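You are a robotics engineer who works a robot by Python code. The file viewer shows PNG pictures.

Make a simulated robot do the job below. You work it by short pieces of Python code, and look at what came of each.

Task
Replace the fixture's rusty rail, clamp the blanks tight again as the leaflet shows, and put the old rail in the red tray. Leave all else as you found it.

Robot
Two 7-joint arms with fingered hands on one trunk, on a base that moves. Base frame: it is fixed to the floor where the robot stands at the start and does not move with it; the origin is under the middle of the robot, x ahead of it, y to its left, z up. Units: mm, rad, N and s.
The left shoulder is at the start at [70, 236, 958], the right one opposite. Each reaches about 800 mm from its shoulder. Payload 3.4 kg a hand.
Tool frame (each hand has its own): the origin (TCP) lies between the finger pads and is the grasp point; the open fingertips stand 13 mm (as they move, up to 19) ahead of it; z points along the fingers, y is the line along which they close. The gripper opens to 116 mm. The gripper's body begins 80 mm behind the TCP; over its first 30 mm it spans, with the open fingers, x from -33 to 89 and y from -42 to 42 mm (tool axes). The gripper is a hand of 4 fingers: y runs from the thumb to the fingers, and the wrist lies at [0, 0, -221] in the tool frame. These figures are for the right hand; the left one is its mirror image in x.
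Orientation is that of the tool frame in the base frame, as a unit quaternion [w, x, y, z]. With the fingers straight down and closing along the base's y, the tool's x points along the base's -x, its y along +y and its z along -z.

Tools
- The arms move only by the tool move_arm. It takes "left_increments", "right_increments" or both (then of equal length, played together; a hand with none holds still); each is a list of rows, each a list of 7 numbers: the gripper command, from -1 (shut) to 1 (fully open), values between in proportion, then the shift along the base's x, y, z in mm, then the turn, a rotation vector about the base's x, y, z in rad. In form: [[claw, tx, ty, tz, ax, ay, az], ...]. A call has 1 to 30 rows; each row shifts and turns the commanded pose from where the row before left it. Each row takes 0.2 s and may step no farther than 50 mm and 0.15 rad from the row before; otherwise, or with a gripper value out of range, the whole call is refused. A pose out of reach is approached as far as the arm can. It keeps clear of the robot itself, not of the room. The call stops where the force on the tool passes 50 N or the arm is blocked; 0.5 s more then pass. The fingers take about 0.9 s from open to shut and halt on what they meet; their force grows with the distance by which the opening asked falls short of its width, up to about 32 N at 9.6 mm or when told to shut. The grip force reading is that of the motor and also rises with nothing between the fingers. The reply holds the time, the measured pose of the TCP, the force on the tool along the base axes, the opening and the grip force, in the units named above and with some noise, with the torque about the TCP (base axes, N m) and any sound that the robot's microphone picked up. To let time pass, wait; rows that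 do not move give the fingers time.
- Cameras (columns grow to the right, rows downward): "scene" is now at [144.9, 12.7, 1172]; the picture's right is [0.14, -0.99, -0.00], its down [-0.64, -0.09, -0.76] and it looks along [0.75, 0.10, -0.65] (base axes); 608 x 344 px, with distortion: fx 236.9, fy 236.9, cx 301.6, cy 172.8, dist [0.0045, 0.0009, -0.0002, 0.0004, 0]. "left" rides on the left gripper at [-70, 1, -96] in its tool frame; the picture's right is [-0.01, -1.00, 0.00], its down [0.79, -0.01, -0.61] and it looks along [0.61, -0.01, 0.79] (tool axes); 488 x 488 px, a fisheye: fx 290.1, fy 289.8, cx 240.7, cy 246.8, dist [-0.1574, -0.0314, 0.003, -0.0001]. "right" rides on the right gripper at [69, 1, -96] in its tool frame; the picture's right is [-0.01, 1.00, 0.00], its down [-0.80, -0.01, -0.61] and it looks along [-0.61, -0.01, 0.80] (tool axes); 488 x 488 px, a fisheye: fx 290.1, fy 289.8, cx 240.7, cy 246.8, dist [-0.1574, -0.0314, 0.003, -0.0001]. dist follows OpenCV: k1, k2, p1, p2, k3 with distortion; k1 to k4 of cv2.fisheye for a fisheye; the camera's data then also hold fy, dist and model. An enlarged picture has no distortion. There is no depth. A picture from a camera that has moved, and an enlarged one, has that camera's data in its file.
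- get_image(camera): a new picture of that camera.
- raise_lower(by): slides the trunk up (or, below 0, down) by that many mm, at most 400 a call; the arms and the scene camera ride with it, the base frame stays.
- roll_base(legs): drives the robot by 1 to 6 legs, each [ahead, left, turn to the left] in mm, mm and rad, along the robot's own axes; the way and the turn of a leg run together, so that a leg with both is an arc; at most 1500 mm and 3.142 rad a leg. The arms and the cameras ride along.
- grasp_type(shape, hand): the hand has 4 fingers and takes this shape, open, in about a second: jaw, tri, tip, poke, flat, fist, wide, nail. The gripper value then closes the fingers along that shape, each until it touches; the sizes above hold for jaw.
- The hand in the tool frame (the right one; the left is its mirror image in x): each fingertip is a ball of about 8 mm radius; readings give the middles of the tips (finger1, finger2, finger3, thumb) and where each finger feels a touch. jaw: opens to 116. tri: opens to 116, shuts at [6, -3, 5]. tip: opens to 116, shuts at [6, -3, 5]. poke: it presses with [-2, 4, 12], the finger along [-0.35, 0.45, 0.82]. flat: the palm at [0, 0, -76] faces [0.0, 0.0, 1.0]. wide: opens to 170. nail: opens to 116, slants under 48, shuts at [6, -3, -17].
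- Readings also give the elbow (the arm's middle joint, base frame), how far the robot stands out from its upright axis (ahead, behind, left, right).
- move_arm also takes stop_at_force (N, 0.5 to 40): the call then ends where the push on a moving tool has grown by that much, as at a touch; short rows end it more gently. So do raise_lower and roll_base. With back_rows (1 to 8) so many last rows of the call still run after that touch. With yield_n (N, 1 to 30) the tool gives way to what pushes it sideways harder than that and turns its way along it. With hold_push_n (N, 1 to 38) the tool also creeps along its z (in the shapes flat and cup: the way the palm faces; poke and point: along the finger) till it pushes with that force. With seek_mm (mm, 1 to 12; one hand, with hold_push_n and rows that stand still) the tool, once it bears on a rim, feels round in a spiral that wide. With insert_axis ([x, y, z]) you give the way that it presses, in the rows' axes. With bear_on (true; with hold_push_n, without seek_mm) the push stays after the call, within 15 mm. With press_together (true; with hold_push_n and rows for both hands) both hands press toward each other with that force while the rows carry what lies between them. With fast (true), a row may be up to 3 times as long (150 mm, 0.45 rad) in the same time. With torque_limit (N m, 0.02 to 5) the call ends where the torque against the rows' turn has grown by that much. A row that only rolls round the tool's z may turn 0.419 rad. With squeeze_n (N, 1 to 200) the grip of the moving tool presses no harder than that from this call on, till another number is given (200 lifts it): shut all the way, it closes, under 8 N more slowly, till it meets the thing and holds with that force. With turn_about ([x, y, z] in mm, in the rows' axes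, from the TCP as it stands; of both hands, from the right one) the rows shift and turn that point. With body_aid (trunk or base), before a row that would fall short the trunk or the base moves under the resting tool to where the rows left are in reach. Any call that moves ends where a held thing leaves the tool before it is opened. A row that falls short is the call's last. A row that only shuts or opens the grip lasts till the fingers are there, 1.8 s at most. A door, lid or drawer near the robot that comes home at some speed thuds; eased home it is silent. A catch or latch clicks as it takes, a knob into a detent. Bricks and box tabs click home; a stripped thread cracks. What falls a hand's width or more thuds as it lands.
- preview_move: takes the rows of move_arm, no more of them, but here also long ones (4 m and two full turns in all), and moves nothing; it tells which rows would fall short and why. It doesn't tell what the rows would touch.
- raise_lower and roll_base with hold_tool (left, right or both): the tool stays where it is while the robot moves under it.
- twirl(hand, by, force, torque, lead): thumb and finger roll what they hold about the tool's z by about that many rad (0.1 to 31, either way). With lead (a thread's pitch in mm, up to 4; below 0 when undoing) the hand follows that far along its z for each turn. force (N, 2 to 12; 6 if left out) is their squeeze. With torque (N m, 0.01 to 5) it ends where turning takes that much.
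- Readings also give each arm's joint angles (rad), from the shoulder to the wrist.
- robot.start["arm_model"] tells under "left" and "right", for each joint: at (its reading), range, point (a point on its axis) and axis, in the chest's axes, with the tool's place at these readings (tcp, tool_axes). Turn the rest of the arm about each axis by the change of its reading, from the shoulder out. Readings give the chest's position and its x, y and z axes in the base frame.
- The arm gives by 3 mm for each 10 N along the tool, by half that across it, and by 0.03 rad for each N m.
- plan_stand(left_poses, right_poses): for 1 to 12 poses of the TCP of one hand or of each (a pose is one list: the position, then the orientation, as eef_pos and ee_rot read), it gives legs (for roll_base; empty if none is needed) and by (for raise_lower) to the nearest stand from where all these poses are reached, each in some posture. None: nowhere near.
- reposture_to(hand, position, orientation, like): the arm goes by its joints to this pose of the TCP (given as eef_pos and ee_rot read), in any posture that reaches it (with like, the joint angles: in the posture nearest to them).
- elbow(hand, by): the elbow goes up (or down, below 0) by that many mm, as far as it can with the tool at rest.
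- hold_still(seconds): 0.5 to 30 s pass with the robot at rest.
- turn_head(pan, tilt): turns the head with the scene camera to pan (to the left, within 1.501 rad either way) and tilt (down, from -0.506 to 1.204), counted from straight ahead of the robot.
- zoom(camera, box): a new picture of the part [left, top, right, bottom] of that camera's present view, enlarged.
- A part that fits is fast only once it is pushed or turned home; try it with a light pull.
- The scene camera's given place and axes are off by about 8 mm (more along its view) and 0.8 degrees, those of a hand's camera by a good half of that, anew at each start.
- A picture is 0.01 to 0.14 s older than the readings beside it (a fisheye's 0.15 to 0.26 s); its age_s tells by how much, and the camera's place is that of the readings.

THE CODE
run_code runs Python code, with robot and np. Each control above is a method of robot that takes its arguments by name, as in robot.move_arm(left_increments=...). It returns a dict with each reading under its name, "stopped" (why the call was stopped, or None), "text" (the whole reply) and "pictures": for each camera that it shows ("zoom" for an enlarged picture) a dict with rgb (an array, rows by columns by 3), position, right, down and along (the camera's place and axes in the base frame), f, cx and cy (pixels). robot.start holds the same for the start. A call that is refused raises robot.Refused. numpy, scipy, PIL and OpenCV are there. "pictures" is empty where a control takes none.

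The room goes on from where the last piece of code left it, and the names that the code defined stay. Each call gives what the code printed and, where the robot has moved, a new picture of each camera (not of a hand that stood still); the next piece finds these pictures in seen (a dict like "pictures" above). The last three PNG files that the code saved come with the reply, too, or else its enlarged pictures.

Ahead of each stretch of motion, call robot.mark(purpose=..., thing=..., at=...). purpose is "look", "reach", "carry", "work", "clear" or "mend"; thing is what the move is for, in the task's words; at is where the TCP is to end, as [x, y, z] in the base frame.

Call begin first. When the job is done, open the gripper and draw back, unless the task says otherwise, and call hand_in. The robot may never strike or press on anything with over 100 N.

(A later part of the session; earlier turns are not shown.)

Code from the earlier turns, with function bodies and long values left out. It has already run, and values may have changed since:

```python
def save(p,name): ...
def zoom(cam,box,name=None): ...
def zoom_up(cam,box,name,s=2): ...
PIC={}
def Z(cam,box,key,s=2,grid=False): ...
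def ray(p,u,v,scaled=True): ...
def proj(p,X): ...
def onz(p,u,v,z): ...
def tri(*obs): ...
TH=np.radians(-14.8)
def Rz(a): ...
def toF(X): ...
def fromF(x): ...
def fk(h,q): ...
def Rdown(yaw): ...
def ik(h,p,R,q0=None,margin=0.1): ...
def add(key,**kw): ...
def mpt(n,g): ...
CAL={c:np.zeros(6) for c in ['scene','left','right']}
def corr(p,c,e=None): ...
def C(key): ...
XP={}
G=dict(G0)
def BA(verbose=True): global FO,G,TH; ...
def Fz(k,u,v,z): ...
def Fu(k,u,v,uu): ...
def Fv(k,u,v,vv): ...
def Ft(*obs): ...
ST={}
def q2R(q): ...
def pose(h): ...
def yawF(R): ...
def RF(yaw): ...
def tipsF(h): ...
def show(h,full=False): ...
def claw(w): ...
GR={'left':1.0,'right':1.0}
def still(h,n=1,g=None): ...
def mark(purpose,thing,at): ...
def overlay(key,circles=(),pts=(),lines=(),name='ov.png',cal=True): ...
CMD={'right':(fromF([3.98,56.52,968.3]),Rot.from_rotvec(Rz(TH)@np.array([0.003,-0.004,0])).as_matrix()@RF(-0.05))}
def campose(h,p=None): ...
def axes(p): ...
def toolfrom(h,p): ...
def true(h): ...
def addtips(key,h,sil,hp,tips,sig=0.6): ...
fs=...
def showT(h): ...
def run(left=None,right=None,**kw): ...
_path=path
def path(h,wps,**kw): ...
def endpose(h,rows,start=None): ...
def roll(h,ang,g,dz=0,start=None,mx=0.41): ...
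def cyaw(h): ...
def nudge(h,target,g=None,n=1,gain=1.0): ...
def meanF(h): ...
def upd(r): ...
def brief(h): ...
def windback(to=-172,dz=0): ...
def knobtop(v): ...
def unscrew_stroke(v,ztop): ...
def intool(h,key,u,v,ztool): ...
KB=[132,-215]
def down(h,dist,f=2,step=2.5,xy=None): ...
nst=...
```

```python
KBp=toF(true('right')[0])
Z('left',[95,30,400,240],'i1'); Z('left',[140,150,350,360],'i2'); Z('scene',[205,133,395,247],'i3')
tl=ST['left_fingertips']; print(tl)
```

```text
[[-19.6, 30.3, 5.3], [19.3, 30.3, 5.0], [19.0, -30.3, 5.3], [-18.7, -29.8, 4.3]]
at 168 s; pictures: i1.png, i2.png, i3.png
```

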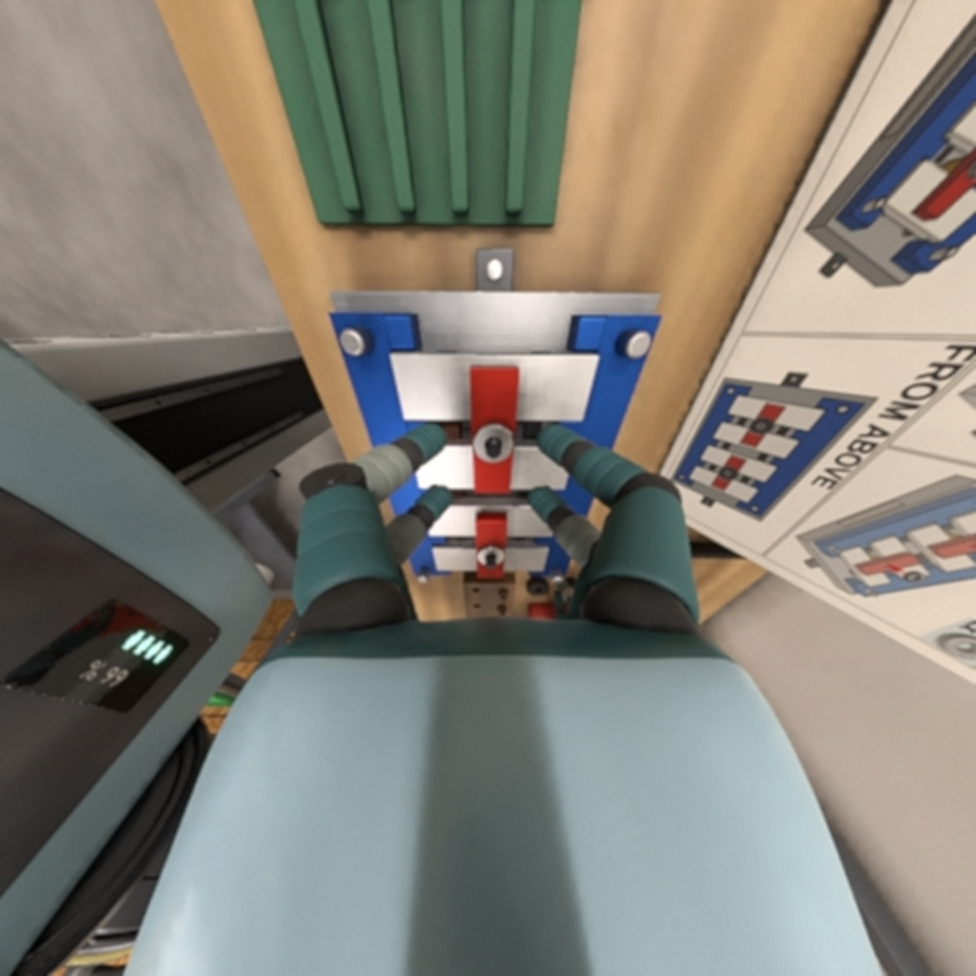

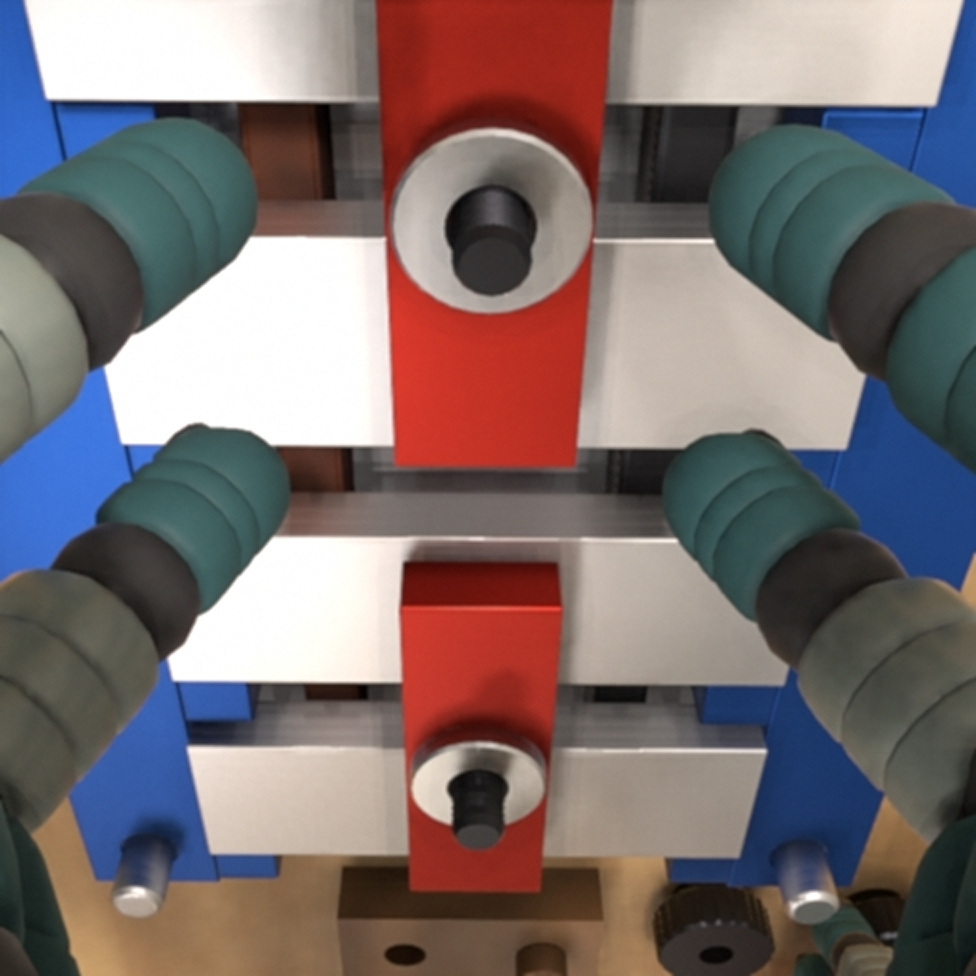

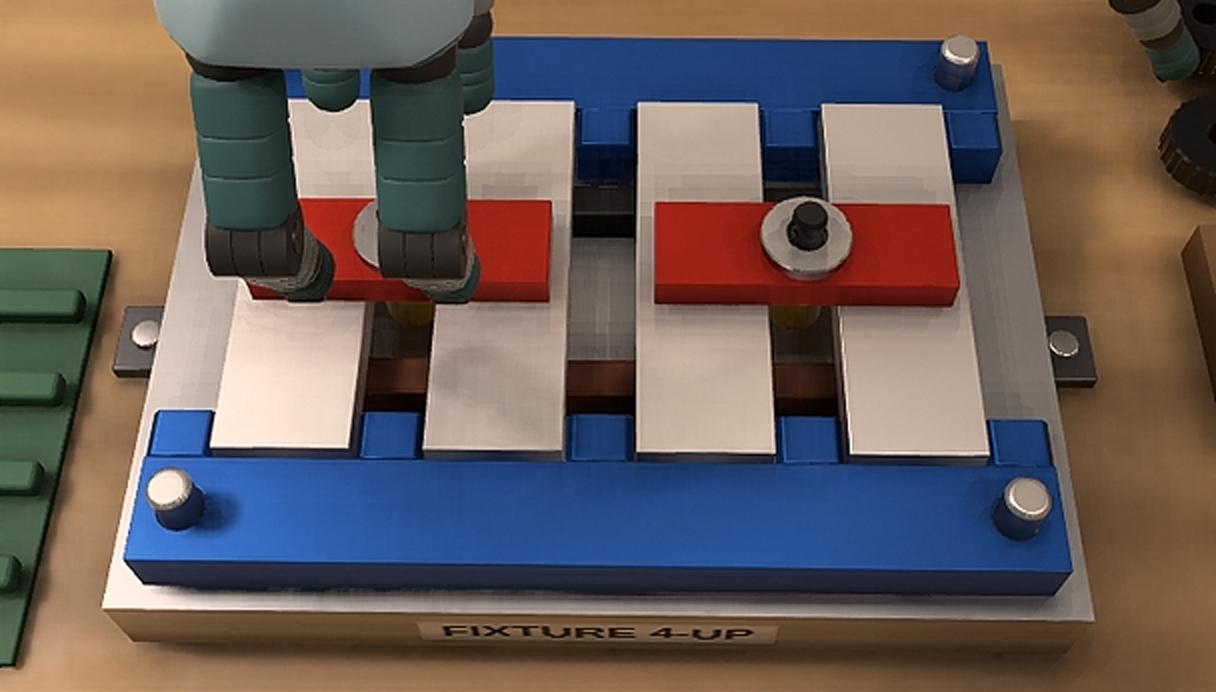

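```python
add('i1',dFL=(352,342),dBL=(638,344),tL=(495,269),pFL=(330,292),pBL=(660,294),cFL=(329,312),cBL=(661,315),b1FL=(390,352),b1BL=(599,354),b1FR=(405,420),b1BR=(584,421))
add('i2',b1FR=(46,99),b1BR=(936,107),b2FR=(121,443),b2BR=(848,449),b3FR=(173,680),b3BR=(785,685),b4FL=(188,745),b4BL=(766,749),b4FR=(210,854),b4BR=(738,858),dFR=(136,901),dBR=(814,908),x_sL=(492,262),x_sR=(478,831))
add('i3',dFL=(169,487),dFR=(1028,495),dBR=(959,48),tL=(145,333),tR=(1064,343),x_sR=(810,215),pFL=(103,608),pFR=(1095,621))
add('h1',x_sL=(516,286))
fs.append(addtips('i2','left',{0:[(257,200),(232,142),(180,118)],3:[(709,203),(735,148),(790,125)],1:[(290,490),(270,443),(235,428)],2:[(663,493),(685,448),(722,433)]},PIC['i2'],tl))
BA(); print(fs[-1](G,CAL,XP)); brief('left')
print('washer L',Fz('i2',492,220,951.4),'R',Fz('i2',478,782,951.4),Fz('i3',806,234,951.4))
print('clampL',[Fz('i2',*p,946.4) for p in [(395,466),(576,467)]],[Fz('i1',*p,946.4) for p in [(470,365),(519,366)]],[Fz('h1',*p,946.4) for p in [(107,253),(986,261),(67,494),(977,504)]])
print('clampR',[Fz('i3',*p,946.4) for p in [(655,202),(949,206),(654,284),(960,287)]])
```

```text
{'ox': (646.11, 0.26), 'oy': (24.21, 0.2), 'th': (-15.11, 0.08), 'zt': (879.81, 0.53), 'bu': (96.95, 0.14), 'bv': (135.02, 0.16), 'zb': (908.98, 0.43), 'du': (75.5, 0.1), 'dv': (111.96, 0.13), 'zd': (942.58, 0.41), 'cu': (90.48, 0.2), 'cv': (124.85, 0.19), 'zc': (928.96, 0.44), 'lu': (59.94, 0.06), 'w': (19.01, 0.05), 'p': (58.01, 0.04), 'zk': (933.78, 0.39), 'su': (13.84, 0.08), 'sv': (42.73, 0.08), 'zs': (945.78, 0.41), 'zn': (970.91, 0.42), 'tv': (147.5, 0.17), 'ztab': (887.59, 0.47)}
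scene [ 2.05 -3.34  0.03 -0.31 -0.33 -4.33] [0.59 0.6  0.55 1.47 1.39 1.21]
left [-1.12  3.32 -0.32  3.32 -3.92  1.65] [0.29 0.31 0.44 1.34 1.24 1.37]
right [-0.02  1.04  1.91  2.22 -0.06 -5.3 ] [0.24 0.26 0.46 1.32 1.14 1.16]
x_h1 [ -19.92 -215.46  897.18]
x_h2 [ -20.07 -265.46  897.1 ]
x_h3 [ -19.94 -315.63  897.43]
x_h4 [ -19.67 -365.69  897.37]
x_peg1 [  22.38 -214.26  909.29]
x_peg2 [  23.16 -264.57  909.28]
x_sL [  0.01  58.19 960.71]
x_sR [ -0.16 -57.82 960.47]
rms 0.9506855878835834 [('b2', 'b1BL', array([-3.2,  0. ])), ('a1', 'sLFL', array([-0.8, -5.9])), ('a1', 'sRFR', array([-0.6,  5.1]))]
[ 0.48 -0.67 -1.44  0.38  0.42  0.08  0.37  1.27  1.08  1.51  1.05  0.12]
left t 168.4 true [ -0.98  56.41 986.08] read [ -2.06  56.3  985.7 ] yaw 90.0 F [-0.26  0.97 -0.2 ] tq [ 0.    0.   -0.01] w 44.2 gf 0.0 stopped in row 7 (right hand): the force on the tool changed by as much as was asked; the commanded pose now lies on the row's line, as far along as the tool got []
washer L [  0.1   59.26 951.4 ] R [ -0.12 -55.69 951.4 ] [ -0.65 -57.67 951.4 ]
clampL [array([-13.81,  15.53, 946.4 ]), array([ 13.99,  15.61, 946.4 ])] [array([-13.4 , 102.46, 946.4 ]), array([ 13.12, 102.14, 946.4 ])] [array([ 12.93, 101.19, 946.4 ]), array([ 13.04,  15.38, 946.4 ]), array([-14.49, 100.97, 946.4 ]), array([-14.54,  15.24, 946.4 ])]
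clampR [array([ 13.17, -15.05, 946.4 ]), array([  12.79, -100.64,  946.4 ]), array([-14.67, -14.69, 946.4 ]), array([ -14.63, -100.63,  946.4 ])]
at 168 s; pictures: none, as the robot has not moved
```

```python
mark('clear','right clamp knob',[*KB,985])
run(right=still('right',1,claw(42)))
mark('reach','left clamp',[-0.5,58.2,947.6])
def tonudge(h,target,yaw=None,g=None,step=15,n=None):
    """smooth rows that take the true pose to the target"""
    p,R=true(h); return _path(h,[target],yaw=yaw,g=g,step=step,n=n,start=(p,R))
run(right=path('right',[[*KB,985]],n=5),left=tonudge('left',[-0.5,58.2,947.6],n=5)); brief('left')
```

```text
left t 171.1 true [ -0.33  57.89 948.4 ] read [ -1.57  57.57 948.8 ] yaw 89.9 F [-0.37  0.21  3.  ] tq [ 0.03  0.09 -0.05] w 44.3 gf 0.0 None []
at 171 s; pictures: scene, right, left
```

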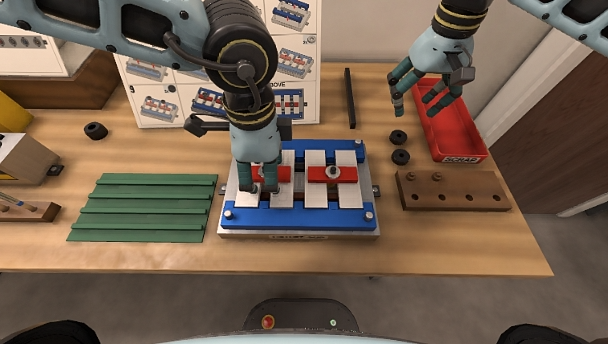

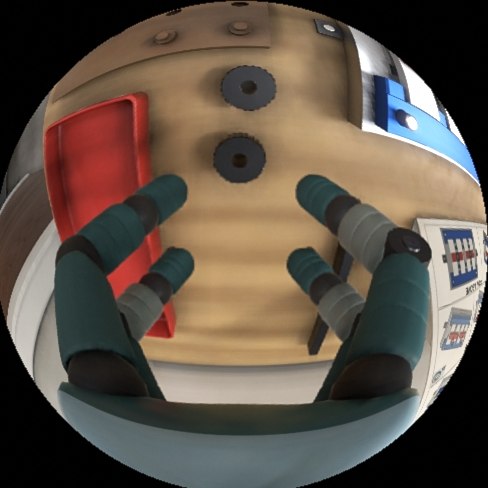

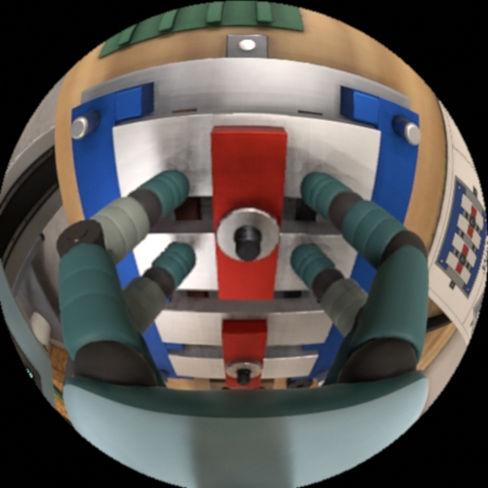

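```python
run(left=[[GR['left'],0,0,0.9,0,0,0]]+still('left',1,-1)+still('left',1,-1),squeeze_n=14); brief('left'); print(ST['left_fingertips'],ST.get('left_touch'))
Z('left',[150,110,340,310],'j1')
```

```text
left t 172.9 true [  0.11  58.26 948.45] read [ -1.14  57.9  948.9 ] yaw 90.0 F [0.69 0.32 2.52] tq [0.03 0.02 0.  ] w 24.1 gf 14.7 None []
[[-19.2, 18.9, 4.7], [19.1, 18.6, 3.9], [18.5, -19.8, 5.0], [-19.2, -19.3, 4.3]] [[-18.6, 14.7, 6.2], [18.7, 13.1, 4.2], [19.3, -14.6, 4.9], [-19.1, -13.7, 3.7]]
at 173 s; pictures: scene, left, j1.png
```

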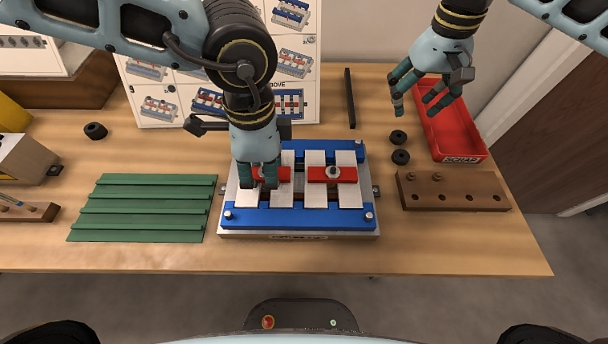

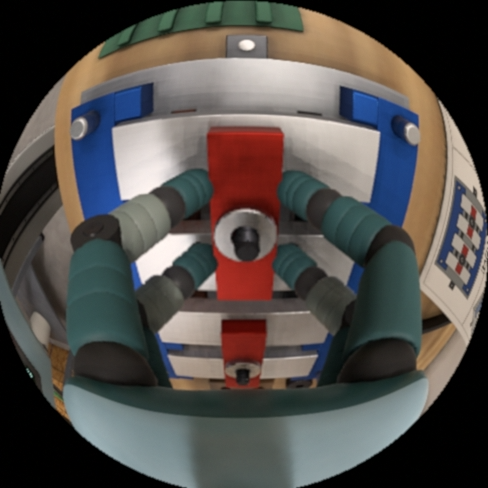

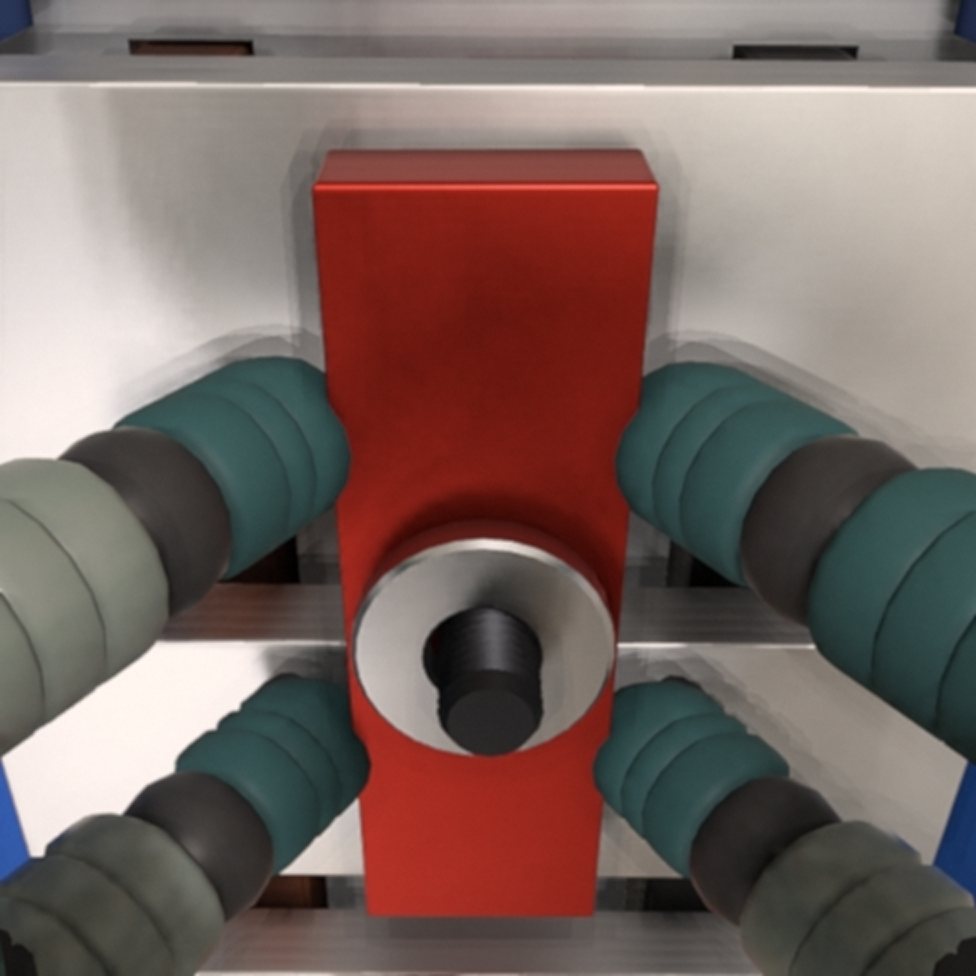

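```python
mark('carry','left clamp with its washer',[85,235,895])
run(left=[[-1,0,0,3,0,0,0]]*2+[[-1,0,0,5,0,0,0]]*6,stop_at_force=12); brief('left'); print(ST['left_fingertips'],ST.get('left_touch'))
Z('left',[150,110,340,310],'j2')
```

```text
left t 175.1 true [ -1.59  57.54 984.54] read [ -1.38  57.63 983.9 ] yaw 90.1 F [-0.01  0.41 -1.2 ] tq [-0.01 -0.05 -0.01] w 24.3 gf 14.2 None []
[[-19.2, 18.9, 4.7], [19.1, 18.6, 3.9], [18.5, -19.8, 5.0], [-19.2, -19.3, 4.3]] [[-18.6, 13.9, 5.3], [18.1, 13.0, 4.5], [18.8, -15.1, 4.0], [-19.1, -13.7, 4.4]]
at 175 s; pictures: scene, left, j2.png
```

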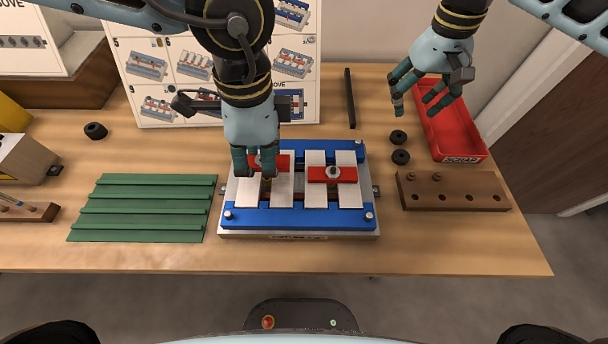

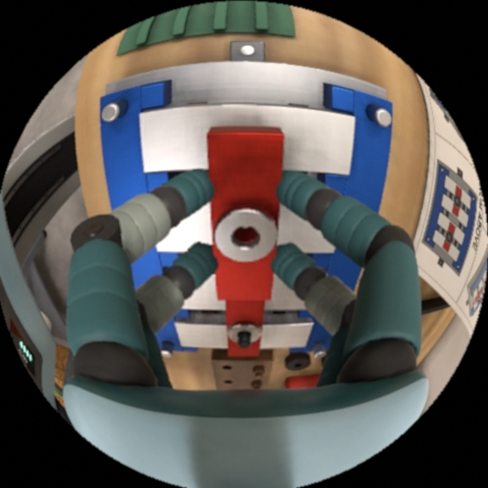

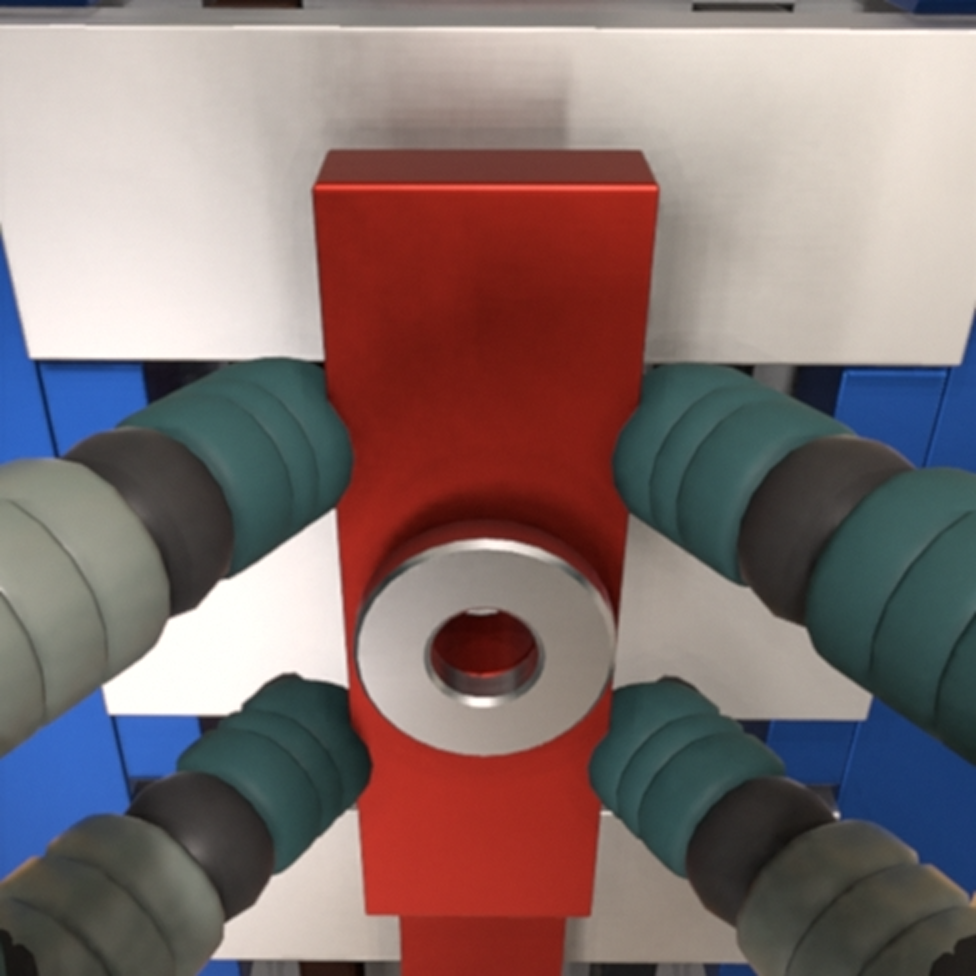

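```python
CA=[85,335]; CB=[85,228]
mark('carry','left clamp with its washer',[*CA,894.5])
rows=path('left',[[20,120,990],[CA[0],CA[1]-15,975],[*CA,904]],rad=45,step=32)
print(len(rows),robot.preview_move(left_increments=rows)['text'])
run(left=rows); brief('left')
down('left',16,f=2.5); brief('left'); CAp=toF(true('left')[0])
Z('left',[150,110,340,310],'j3')
```

```text
16 every row is in reach
left fingertips at the last pose, as now bent (base frame): [[801.0, 348.0, 900.0], [791.0, 311.0, 900.0], [829.0, 301.0, 900.0], [838.0, 338.0, 901.0]]
left t 179.1 true [ 85.74 335.24 903.44] read [ 84.81 335.39 904.8 ] yaw 90.1 F [-0.46  0.19 -0.6 ] tq [ 0.    0.   -0.01] w 24.3 gf 13.7 None []
left t 181.0 true [ 86.07 333.33 893.82] read [ 85.66 334.17 893.8 ] yaw 90.2 F [0.51 0.03 0.1 ] tq [-0.    0.01  0.  ] w 24.3 gf 14.2 stopped in row 7 (left hand): the force on the tool changed by as much as was asked; the commanded pose now lies on the row's line, as far along as the tool got []
at 181 s; pictures: scene, left, j3.png
```

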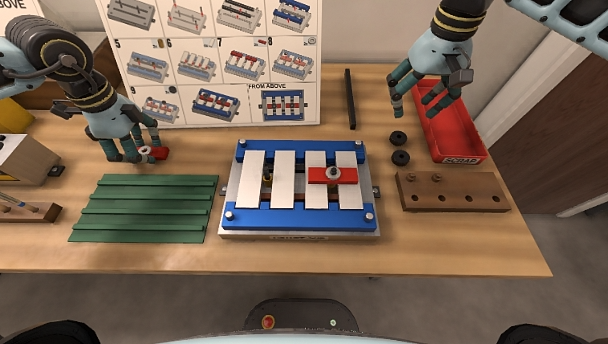

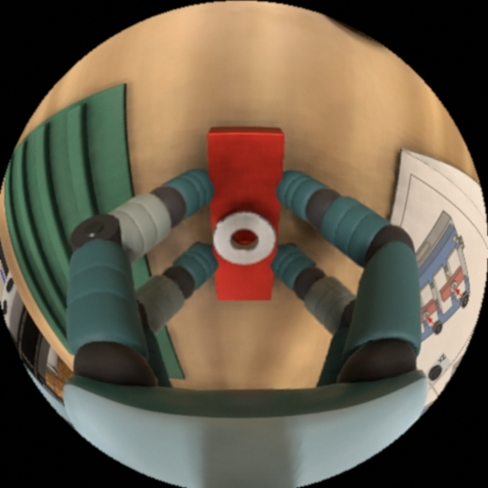

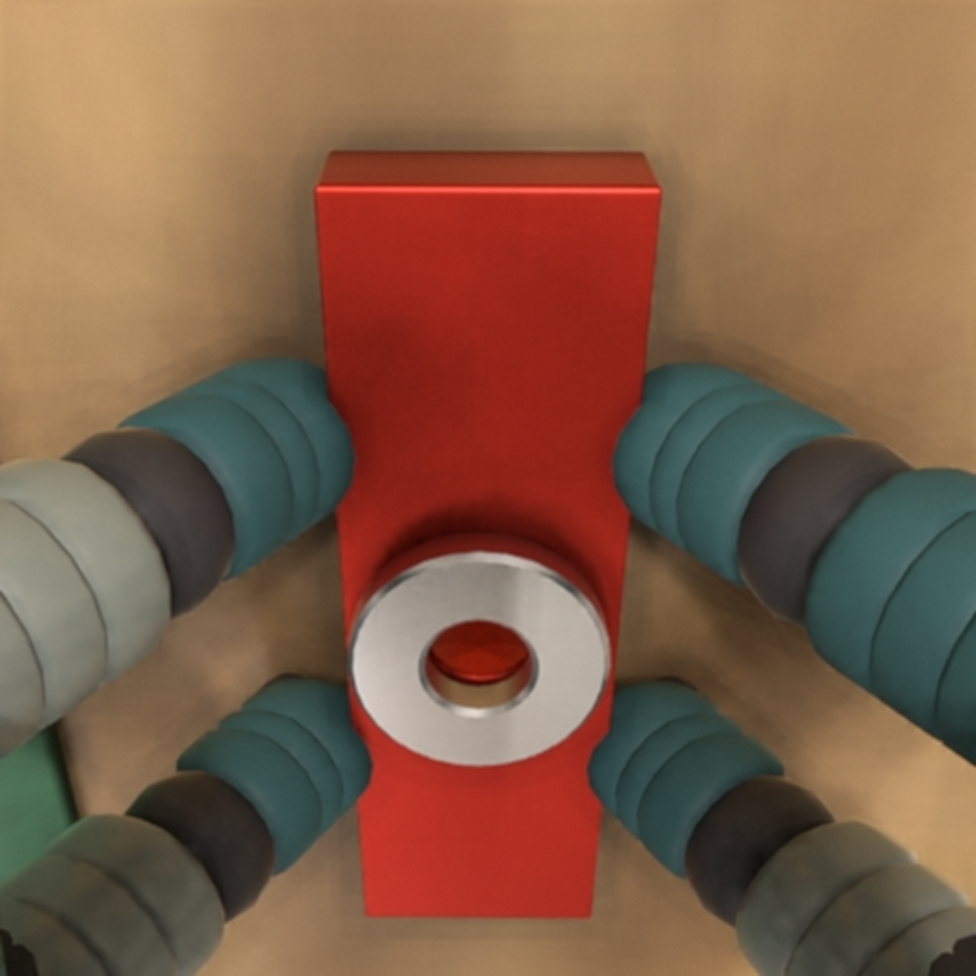

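```python
mark('clear','left clamp',[*CA,940])
run(left=[[claw(44),0,0,0.5,0,0,0]])
mark('reach','right clamp',[-0.8,-57.8,948.6])
rows=path('left',[[CA[0],CA[1],985],[10,0,1000],[-0.8,-57.8,992],[-0.8,-57.8,962]],rad=40,step=45)
print(len(rows),robot.preview_move(left_increments=rows)['text'])
run(left=rows); brief('left')
run(left=tonudge('left',[-0.8,-57.8,948.8],yaw=90,n=3)); brief('left')
Z('scene',[100,120,201,177],'j4')
```

```text
17 every row is in reach
left fingertips at the last pose, as now bent (base frame): [[604.0, -5.0, 956.0], [596.0, -42.0, 956.0], [653.0, -58.0, 957.0], [662.0, -21.0, 957.0]]
left t 186.6 true [ -1.45 -60.01 960.5 ] read [ -2.5  -58.69 959.7 ] yaw 90.0 F [-0.14 -0.25  0.  ] tq [-0.01  0.02  0.01] w 44.3 gf 0.1 None []
left t 187.5 true [ -0.78 -56.42 948.88] read [ -2.2 -55.6 949.2] yaw 90.0 F [-0.13  0.48  0.3 ] tq [-0.05 -0.01 -0.02] w 44.3 gf 0.1 None []
at 187 s; pictures: scene, left, j4.png
```

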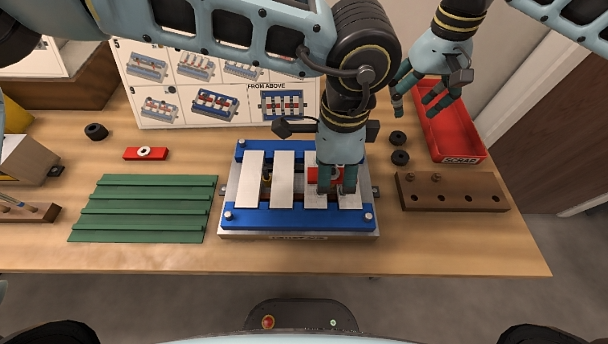

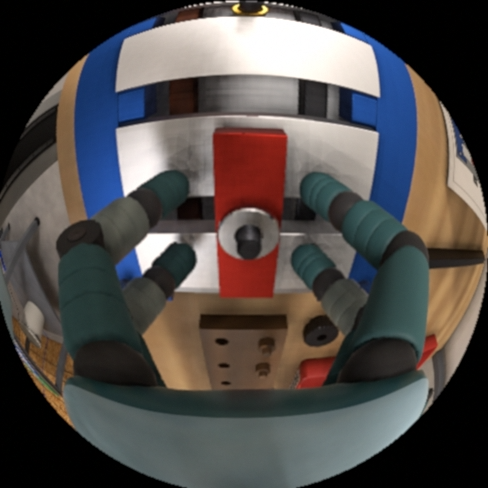

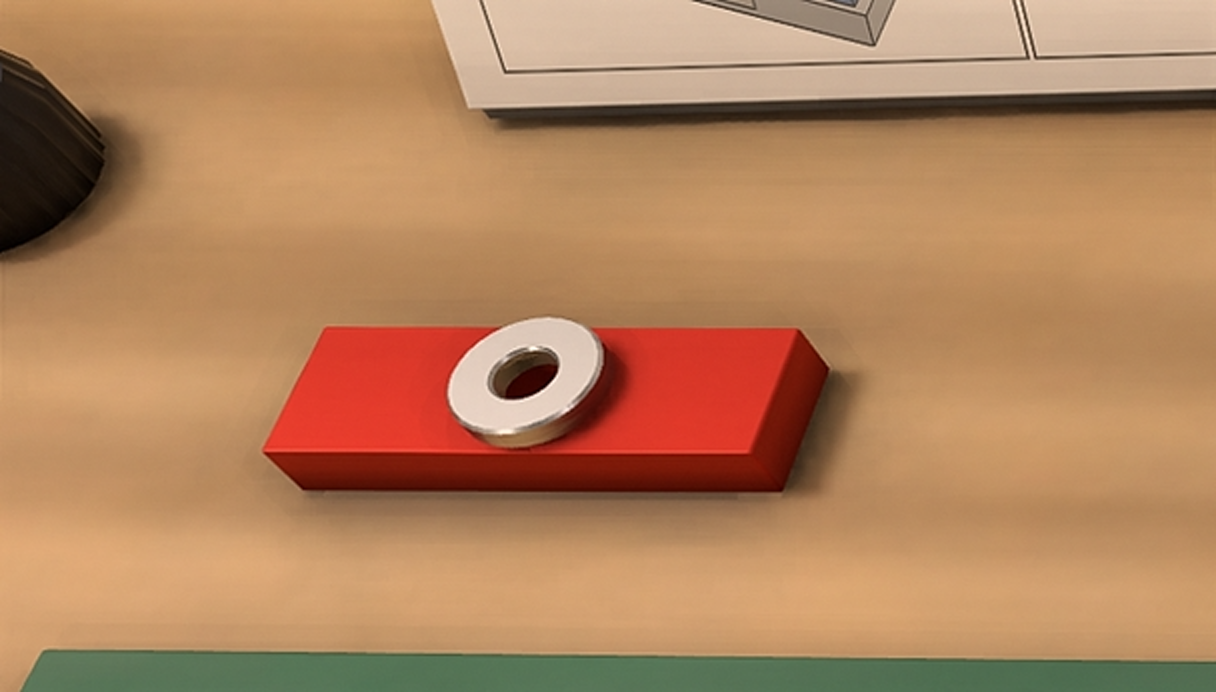

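```python
print('clampA',[Fz('j4',*p,891.8) for p in [(326,327),(799,330),(263,451),(751,453)]],'washer',Fz('j4',526,375,896.4))
run(left=[[GR['left'],*map(float,Rz(TH)@np.array([0.3,-0.8,0])),0,0,0]]+still('left',2,-1),squeeze_n=14); brief('left')
mark('carry','right clamp with its washer',[*CB,894.5])
run(left=[[-1,0,0,3,0,0,0]]*2+[[-1,0,0,5,0,0,0]]*6,stop_at_force=12); brief('left')
Z('left',[150,110,340,310],'j2')
assert ST['stopped'] is None
rows=path('left',[[10,-30,995],[CB[0]-10,CB[1]-50,985],[CB[0],CB[1],950],[*CB,903]],rad=45,step=24)
print(len(rows))
run(left=rows); brief('left')
Z('left',[150,110,340,310],'j3')
```

```text
clampA [array([ 97.92, 374.45, 891.8 ]), array([ 98.25, 289.38, 891.8 ]), array([ 70.37, 374.25, 891.8 ]), array([ 70.95, 289.08, 891.8 ])] washer [ 84.02 330.69 896.4 ]
left t 189.2 true [  0.12 -56.92 949.47] read [ -0.64 -55.6  948.8 ] yaw 90.1 F [0.37 0.02 0.48] tq [-0.02  0.01  0.03] w 25.8 gf 14.7 None []
left t 191.3 true [ -0.03 -56.77 985.67] read [ -1.93 -58.12 985.5 ] yaw 90.1 F [ 0.33  0.3  -1.3 ] tq [-0.02 -0.03  0.01] w 25.8 gf 13.7 None []
22
left t 196.8 true [ 86.38 227.92 903.11] read [ 84.95 228.95 904.2 ] yaw 90.1 F [-0.07 -0.12 -1.4 ] tq [ 0.   -0.01  0.  ] w 25.6 gf 14.2 None []
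at 197 s; pictures: scene, left, j2.png, j3.png
```

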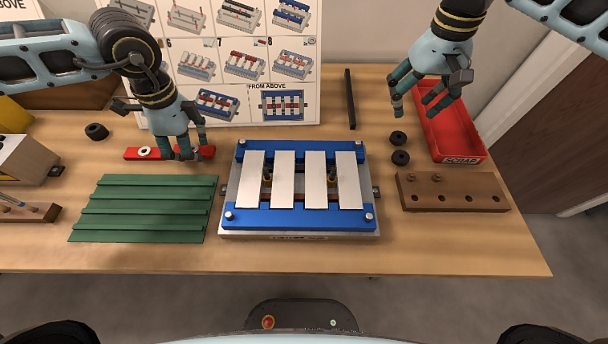

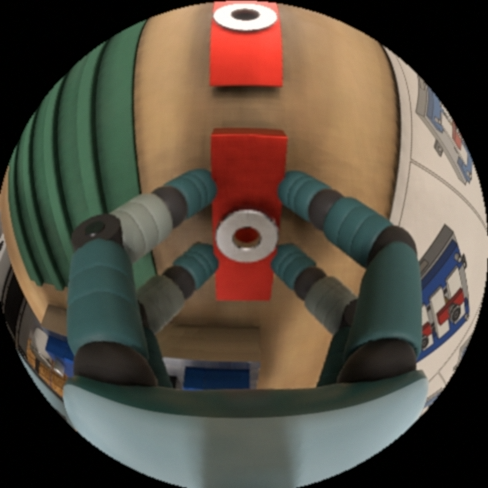

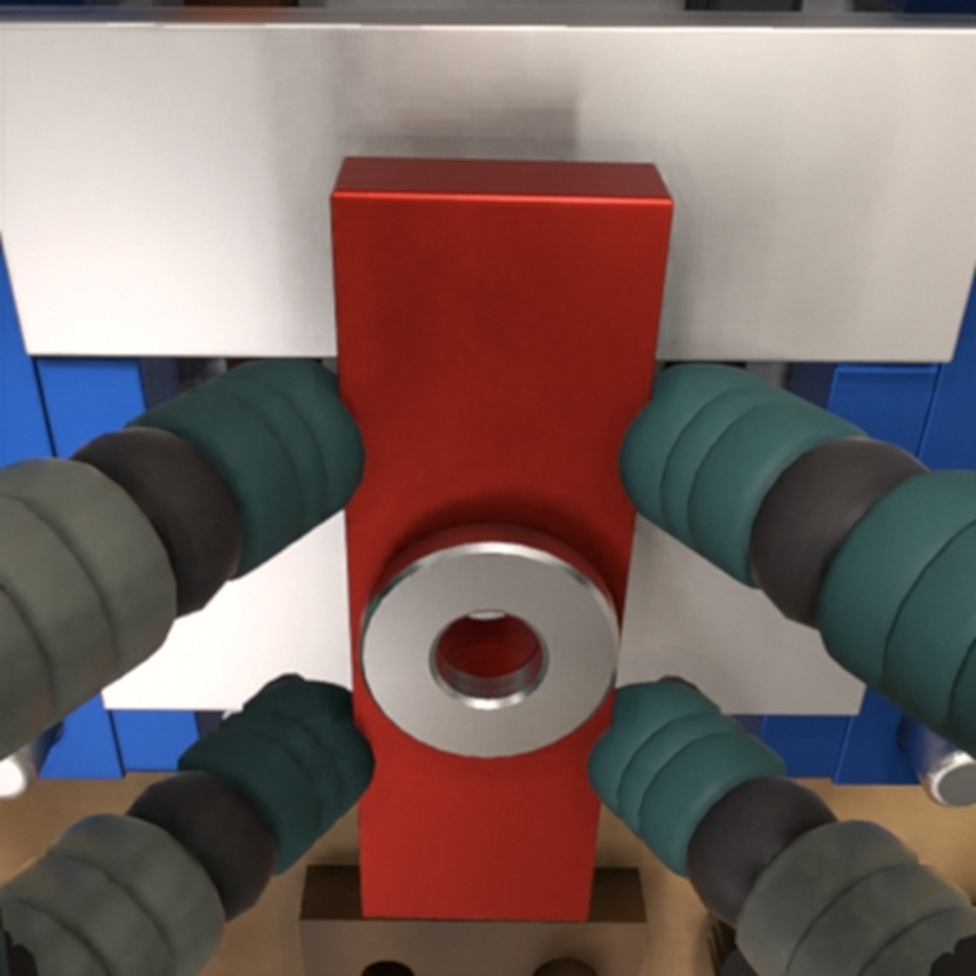

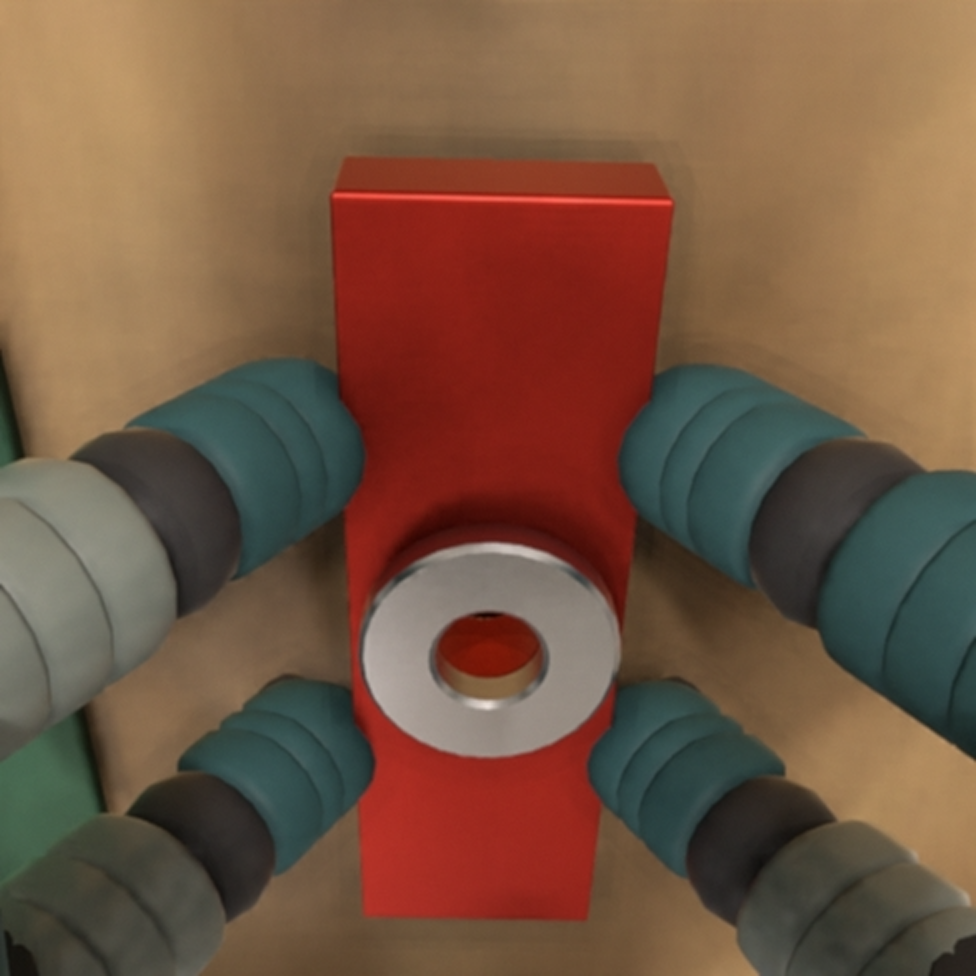

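```python
p=toF(true('left')[0])
run(left=tonudge('left',[p[0],p[1],894.6],n=7)+still('left',1)); brief('left'); CBp=toF(true('left')[0])
Z('left',[150,110,340,310],'j3')
```

```text
left t 198.4 true [ 85.02 227.31 893.79] read [ 83.27 228.28 894.3 ] yaw 90.0 F [-0.75 -0.31 -1.1 ] tq [-0.02 -0.03 -0.04] w 25.6 gf 14.4 None []
at 198 s; pictures: scene, left, j3.png
```

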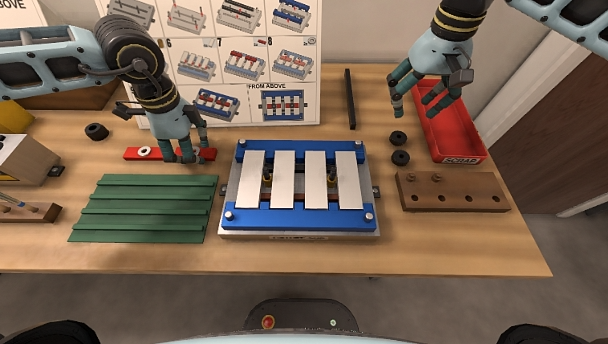

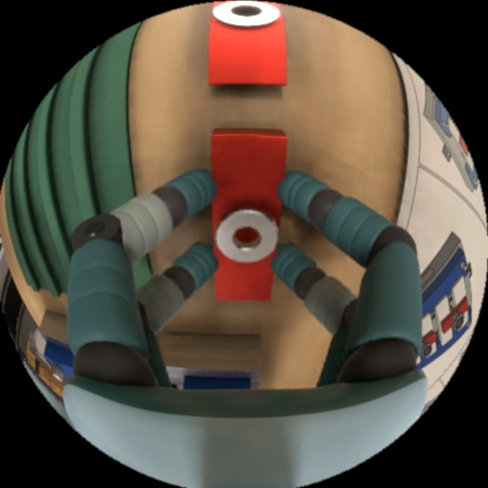

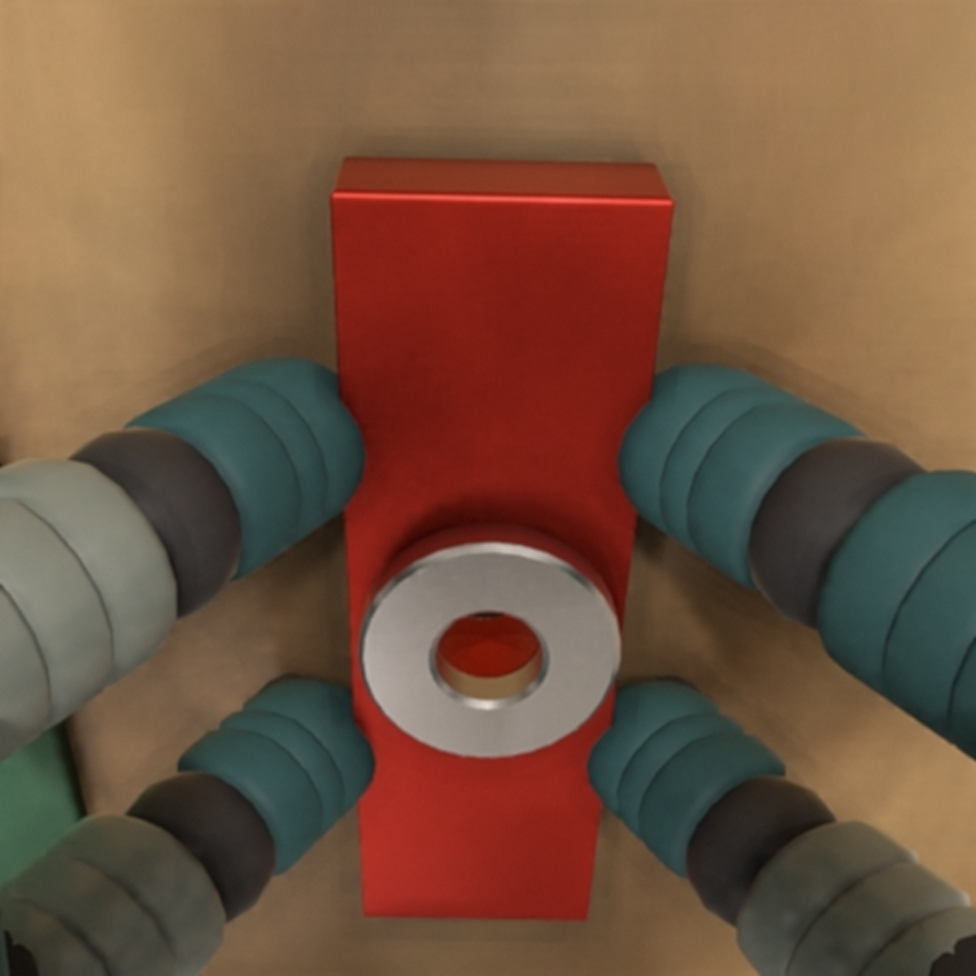

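```python
mark('clear','right clamp',[*CB,940])
run(left=[[-1,0,0,-0.6,0,0,0],[claw(42),0,0,0,0,0,0]])
mark('reach','blank 1',[0,87.5,935.5])
rows=path('left',[[CB[0],CB[1],985],[10,110,1003],[0,87.5,990],[0,87.5,953]],yaw=0,rs=(0.2,0.8),rad=35,n=20)
print(len(rows),robot.preview_move(left_increments=rows)['text'])
run(left=rows); brief('left')
Z('left',[130,100,360,330],'k1'); Z('scene',[205,133,395,247],'k2')
```

```text
20 every row is in reach
left fingertips at the last pose, as now bent (base frame): [[693.0, 131.0, 947.0], [657.0, 141.0, 948.0], [642.0, 85.0, 947.0], [678.0, 75.0, 947.0]]
left t 204.0 true [ -0.99  85.14 954.21] read [ -2.59  85.89 952.  ] yaw -0.1 F [-0.8  -0.11  0.6 ] tq [-0.02 -0.01  0.  ] w 41.6 gf 0.2 None []
at 204 s; pictures: scene, left, k1.png, k2.png
```

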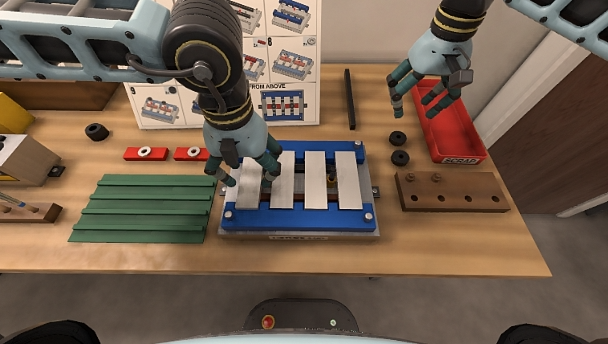

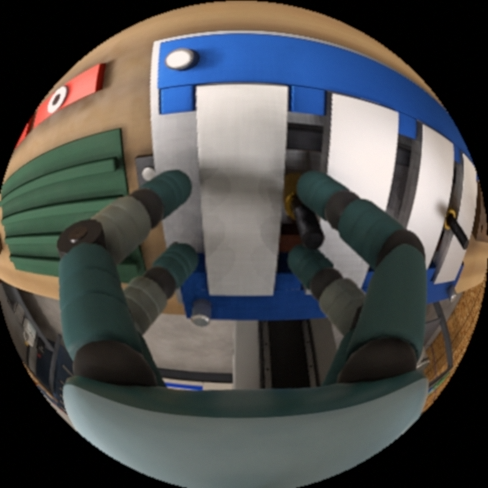

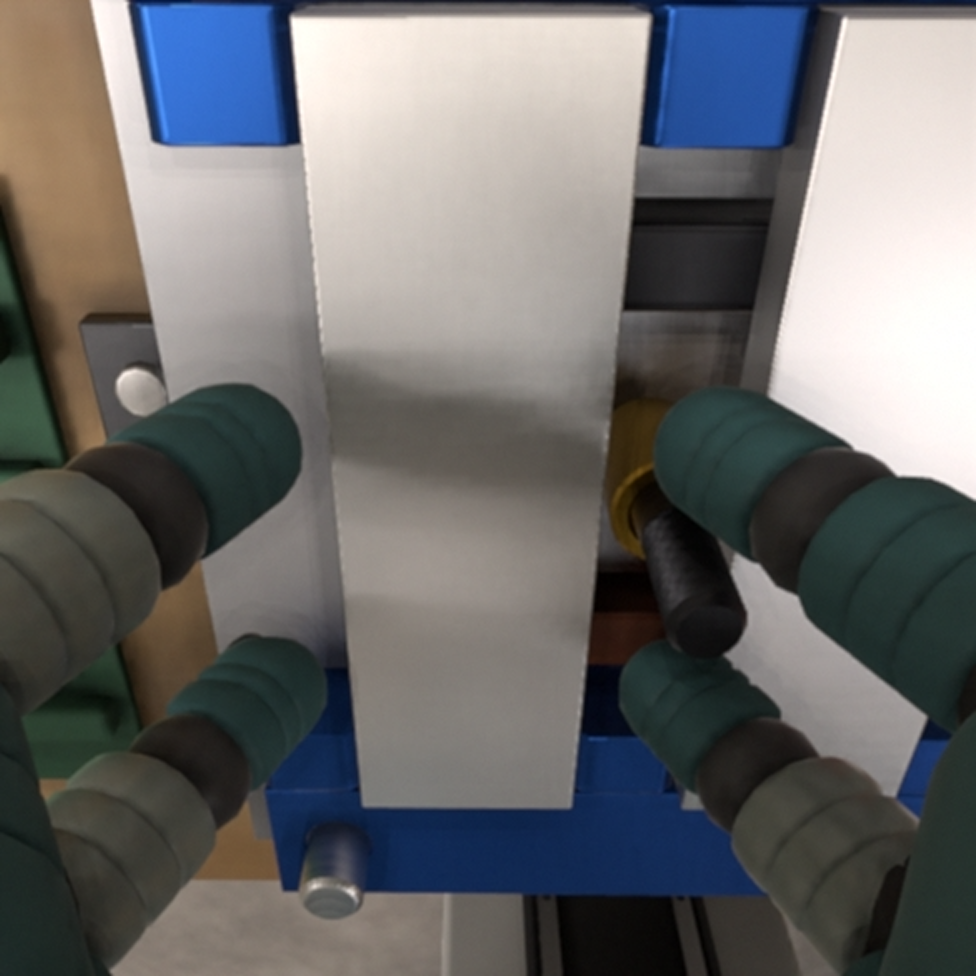

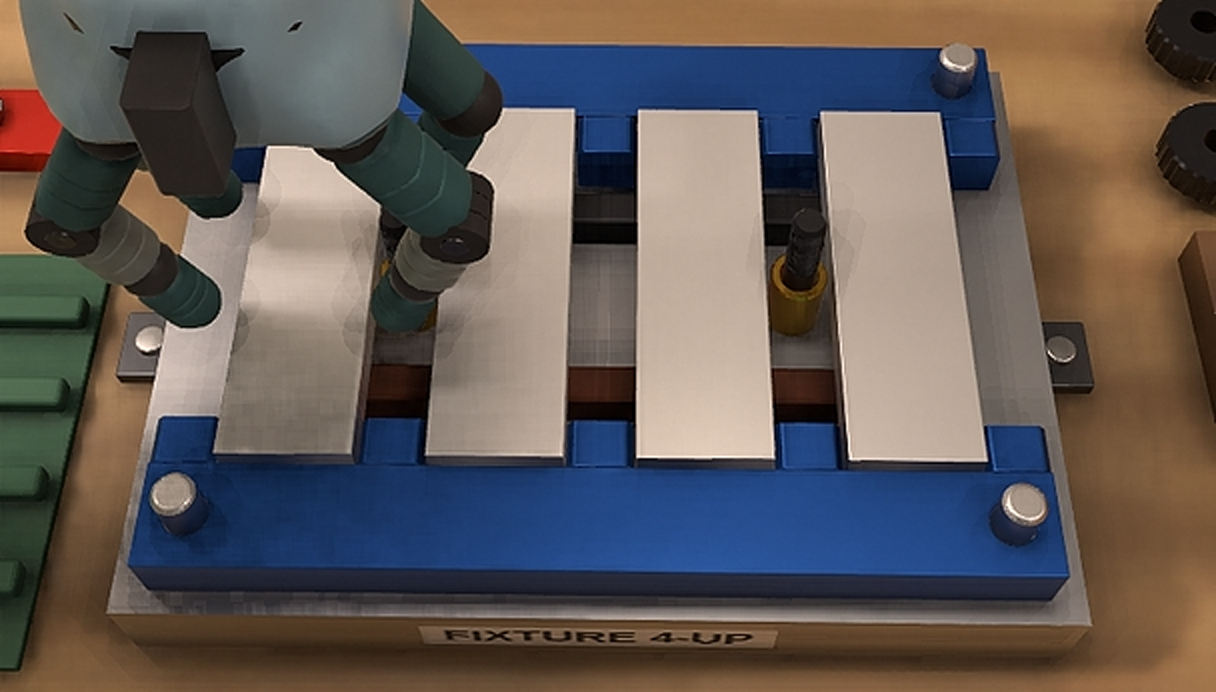

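```python
print([Fz('k1',*p,933.8) for p in [(291,13),(651,14),(362,806),(572,807)]], Fz('k1',707,629,960.6))
rows=tonudge('left',[0,87.6,948],yaw=0,n=2); run(left=rows); brief('left')
down('left',toF(true('left')[0])[2]-935.8,f=6,step=3); brief('left'); print(ST['left_fingertips'],ST.get('left_touch'))
Z('left',[130,100,360,330],'k1')
```

```text
[array([ 60.03, 105.79, 933.8 ]), array([ 60.13,  67.88, 933.8 ]), array([-60.32, 105.74, 933.8 ]), array([-60.14,  67.27, 933.8 ])] [ -0.26  57.6  960.6 ]
left t 204.7 true [  0.52  88.53 946.03] read [ -0.94  89.75 946.1 ] yaw -0.1 F [-0.63  0.04  0.1 ] tq [0.01 0.01 0.02] w 41.6 gf 0.1 None []
left t 206.0 true [ -1.    90.   936.95] read [ -0.42  89.37 936.1 ] yaw -0.1 F [ 0.48 -1.01 -0.7 ] tq [ 0.04 -0.03  0.02] w 41.7 gf 0.1 None []
[[-19.6, 28.5, 5.0], [19.2, 28.6, 4.0], [19.0, -29.1, 4.9], [-18.8, -28.9, 5.2]] [None, None, [18.7, -22.0, 5.1], None]
at 206 s; pictures: scene, left, k1.png
```

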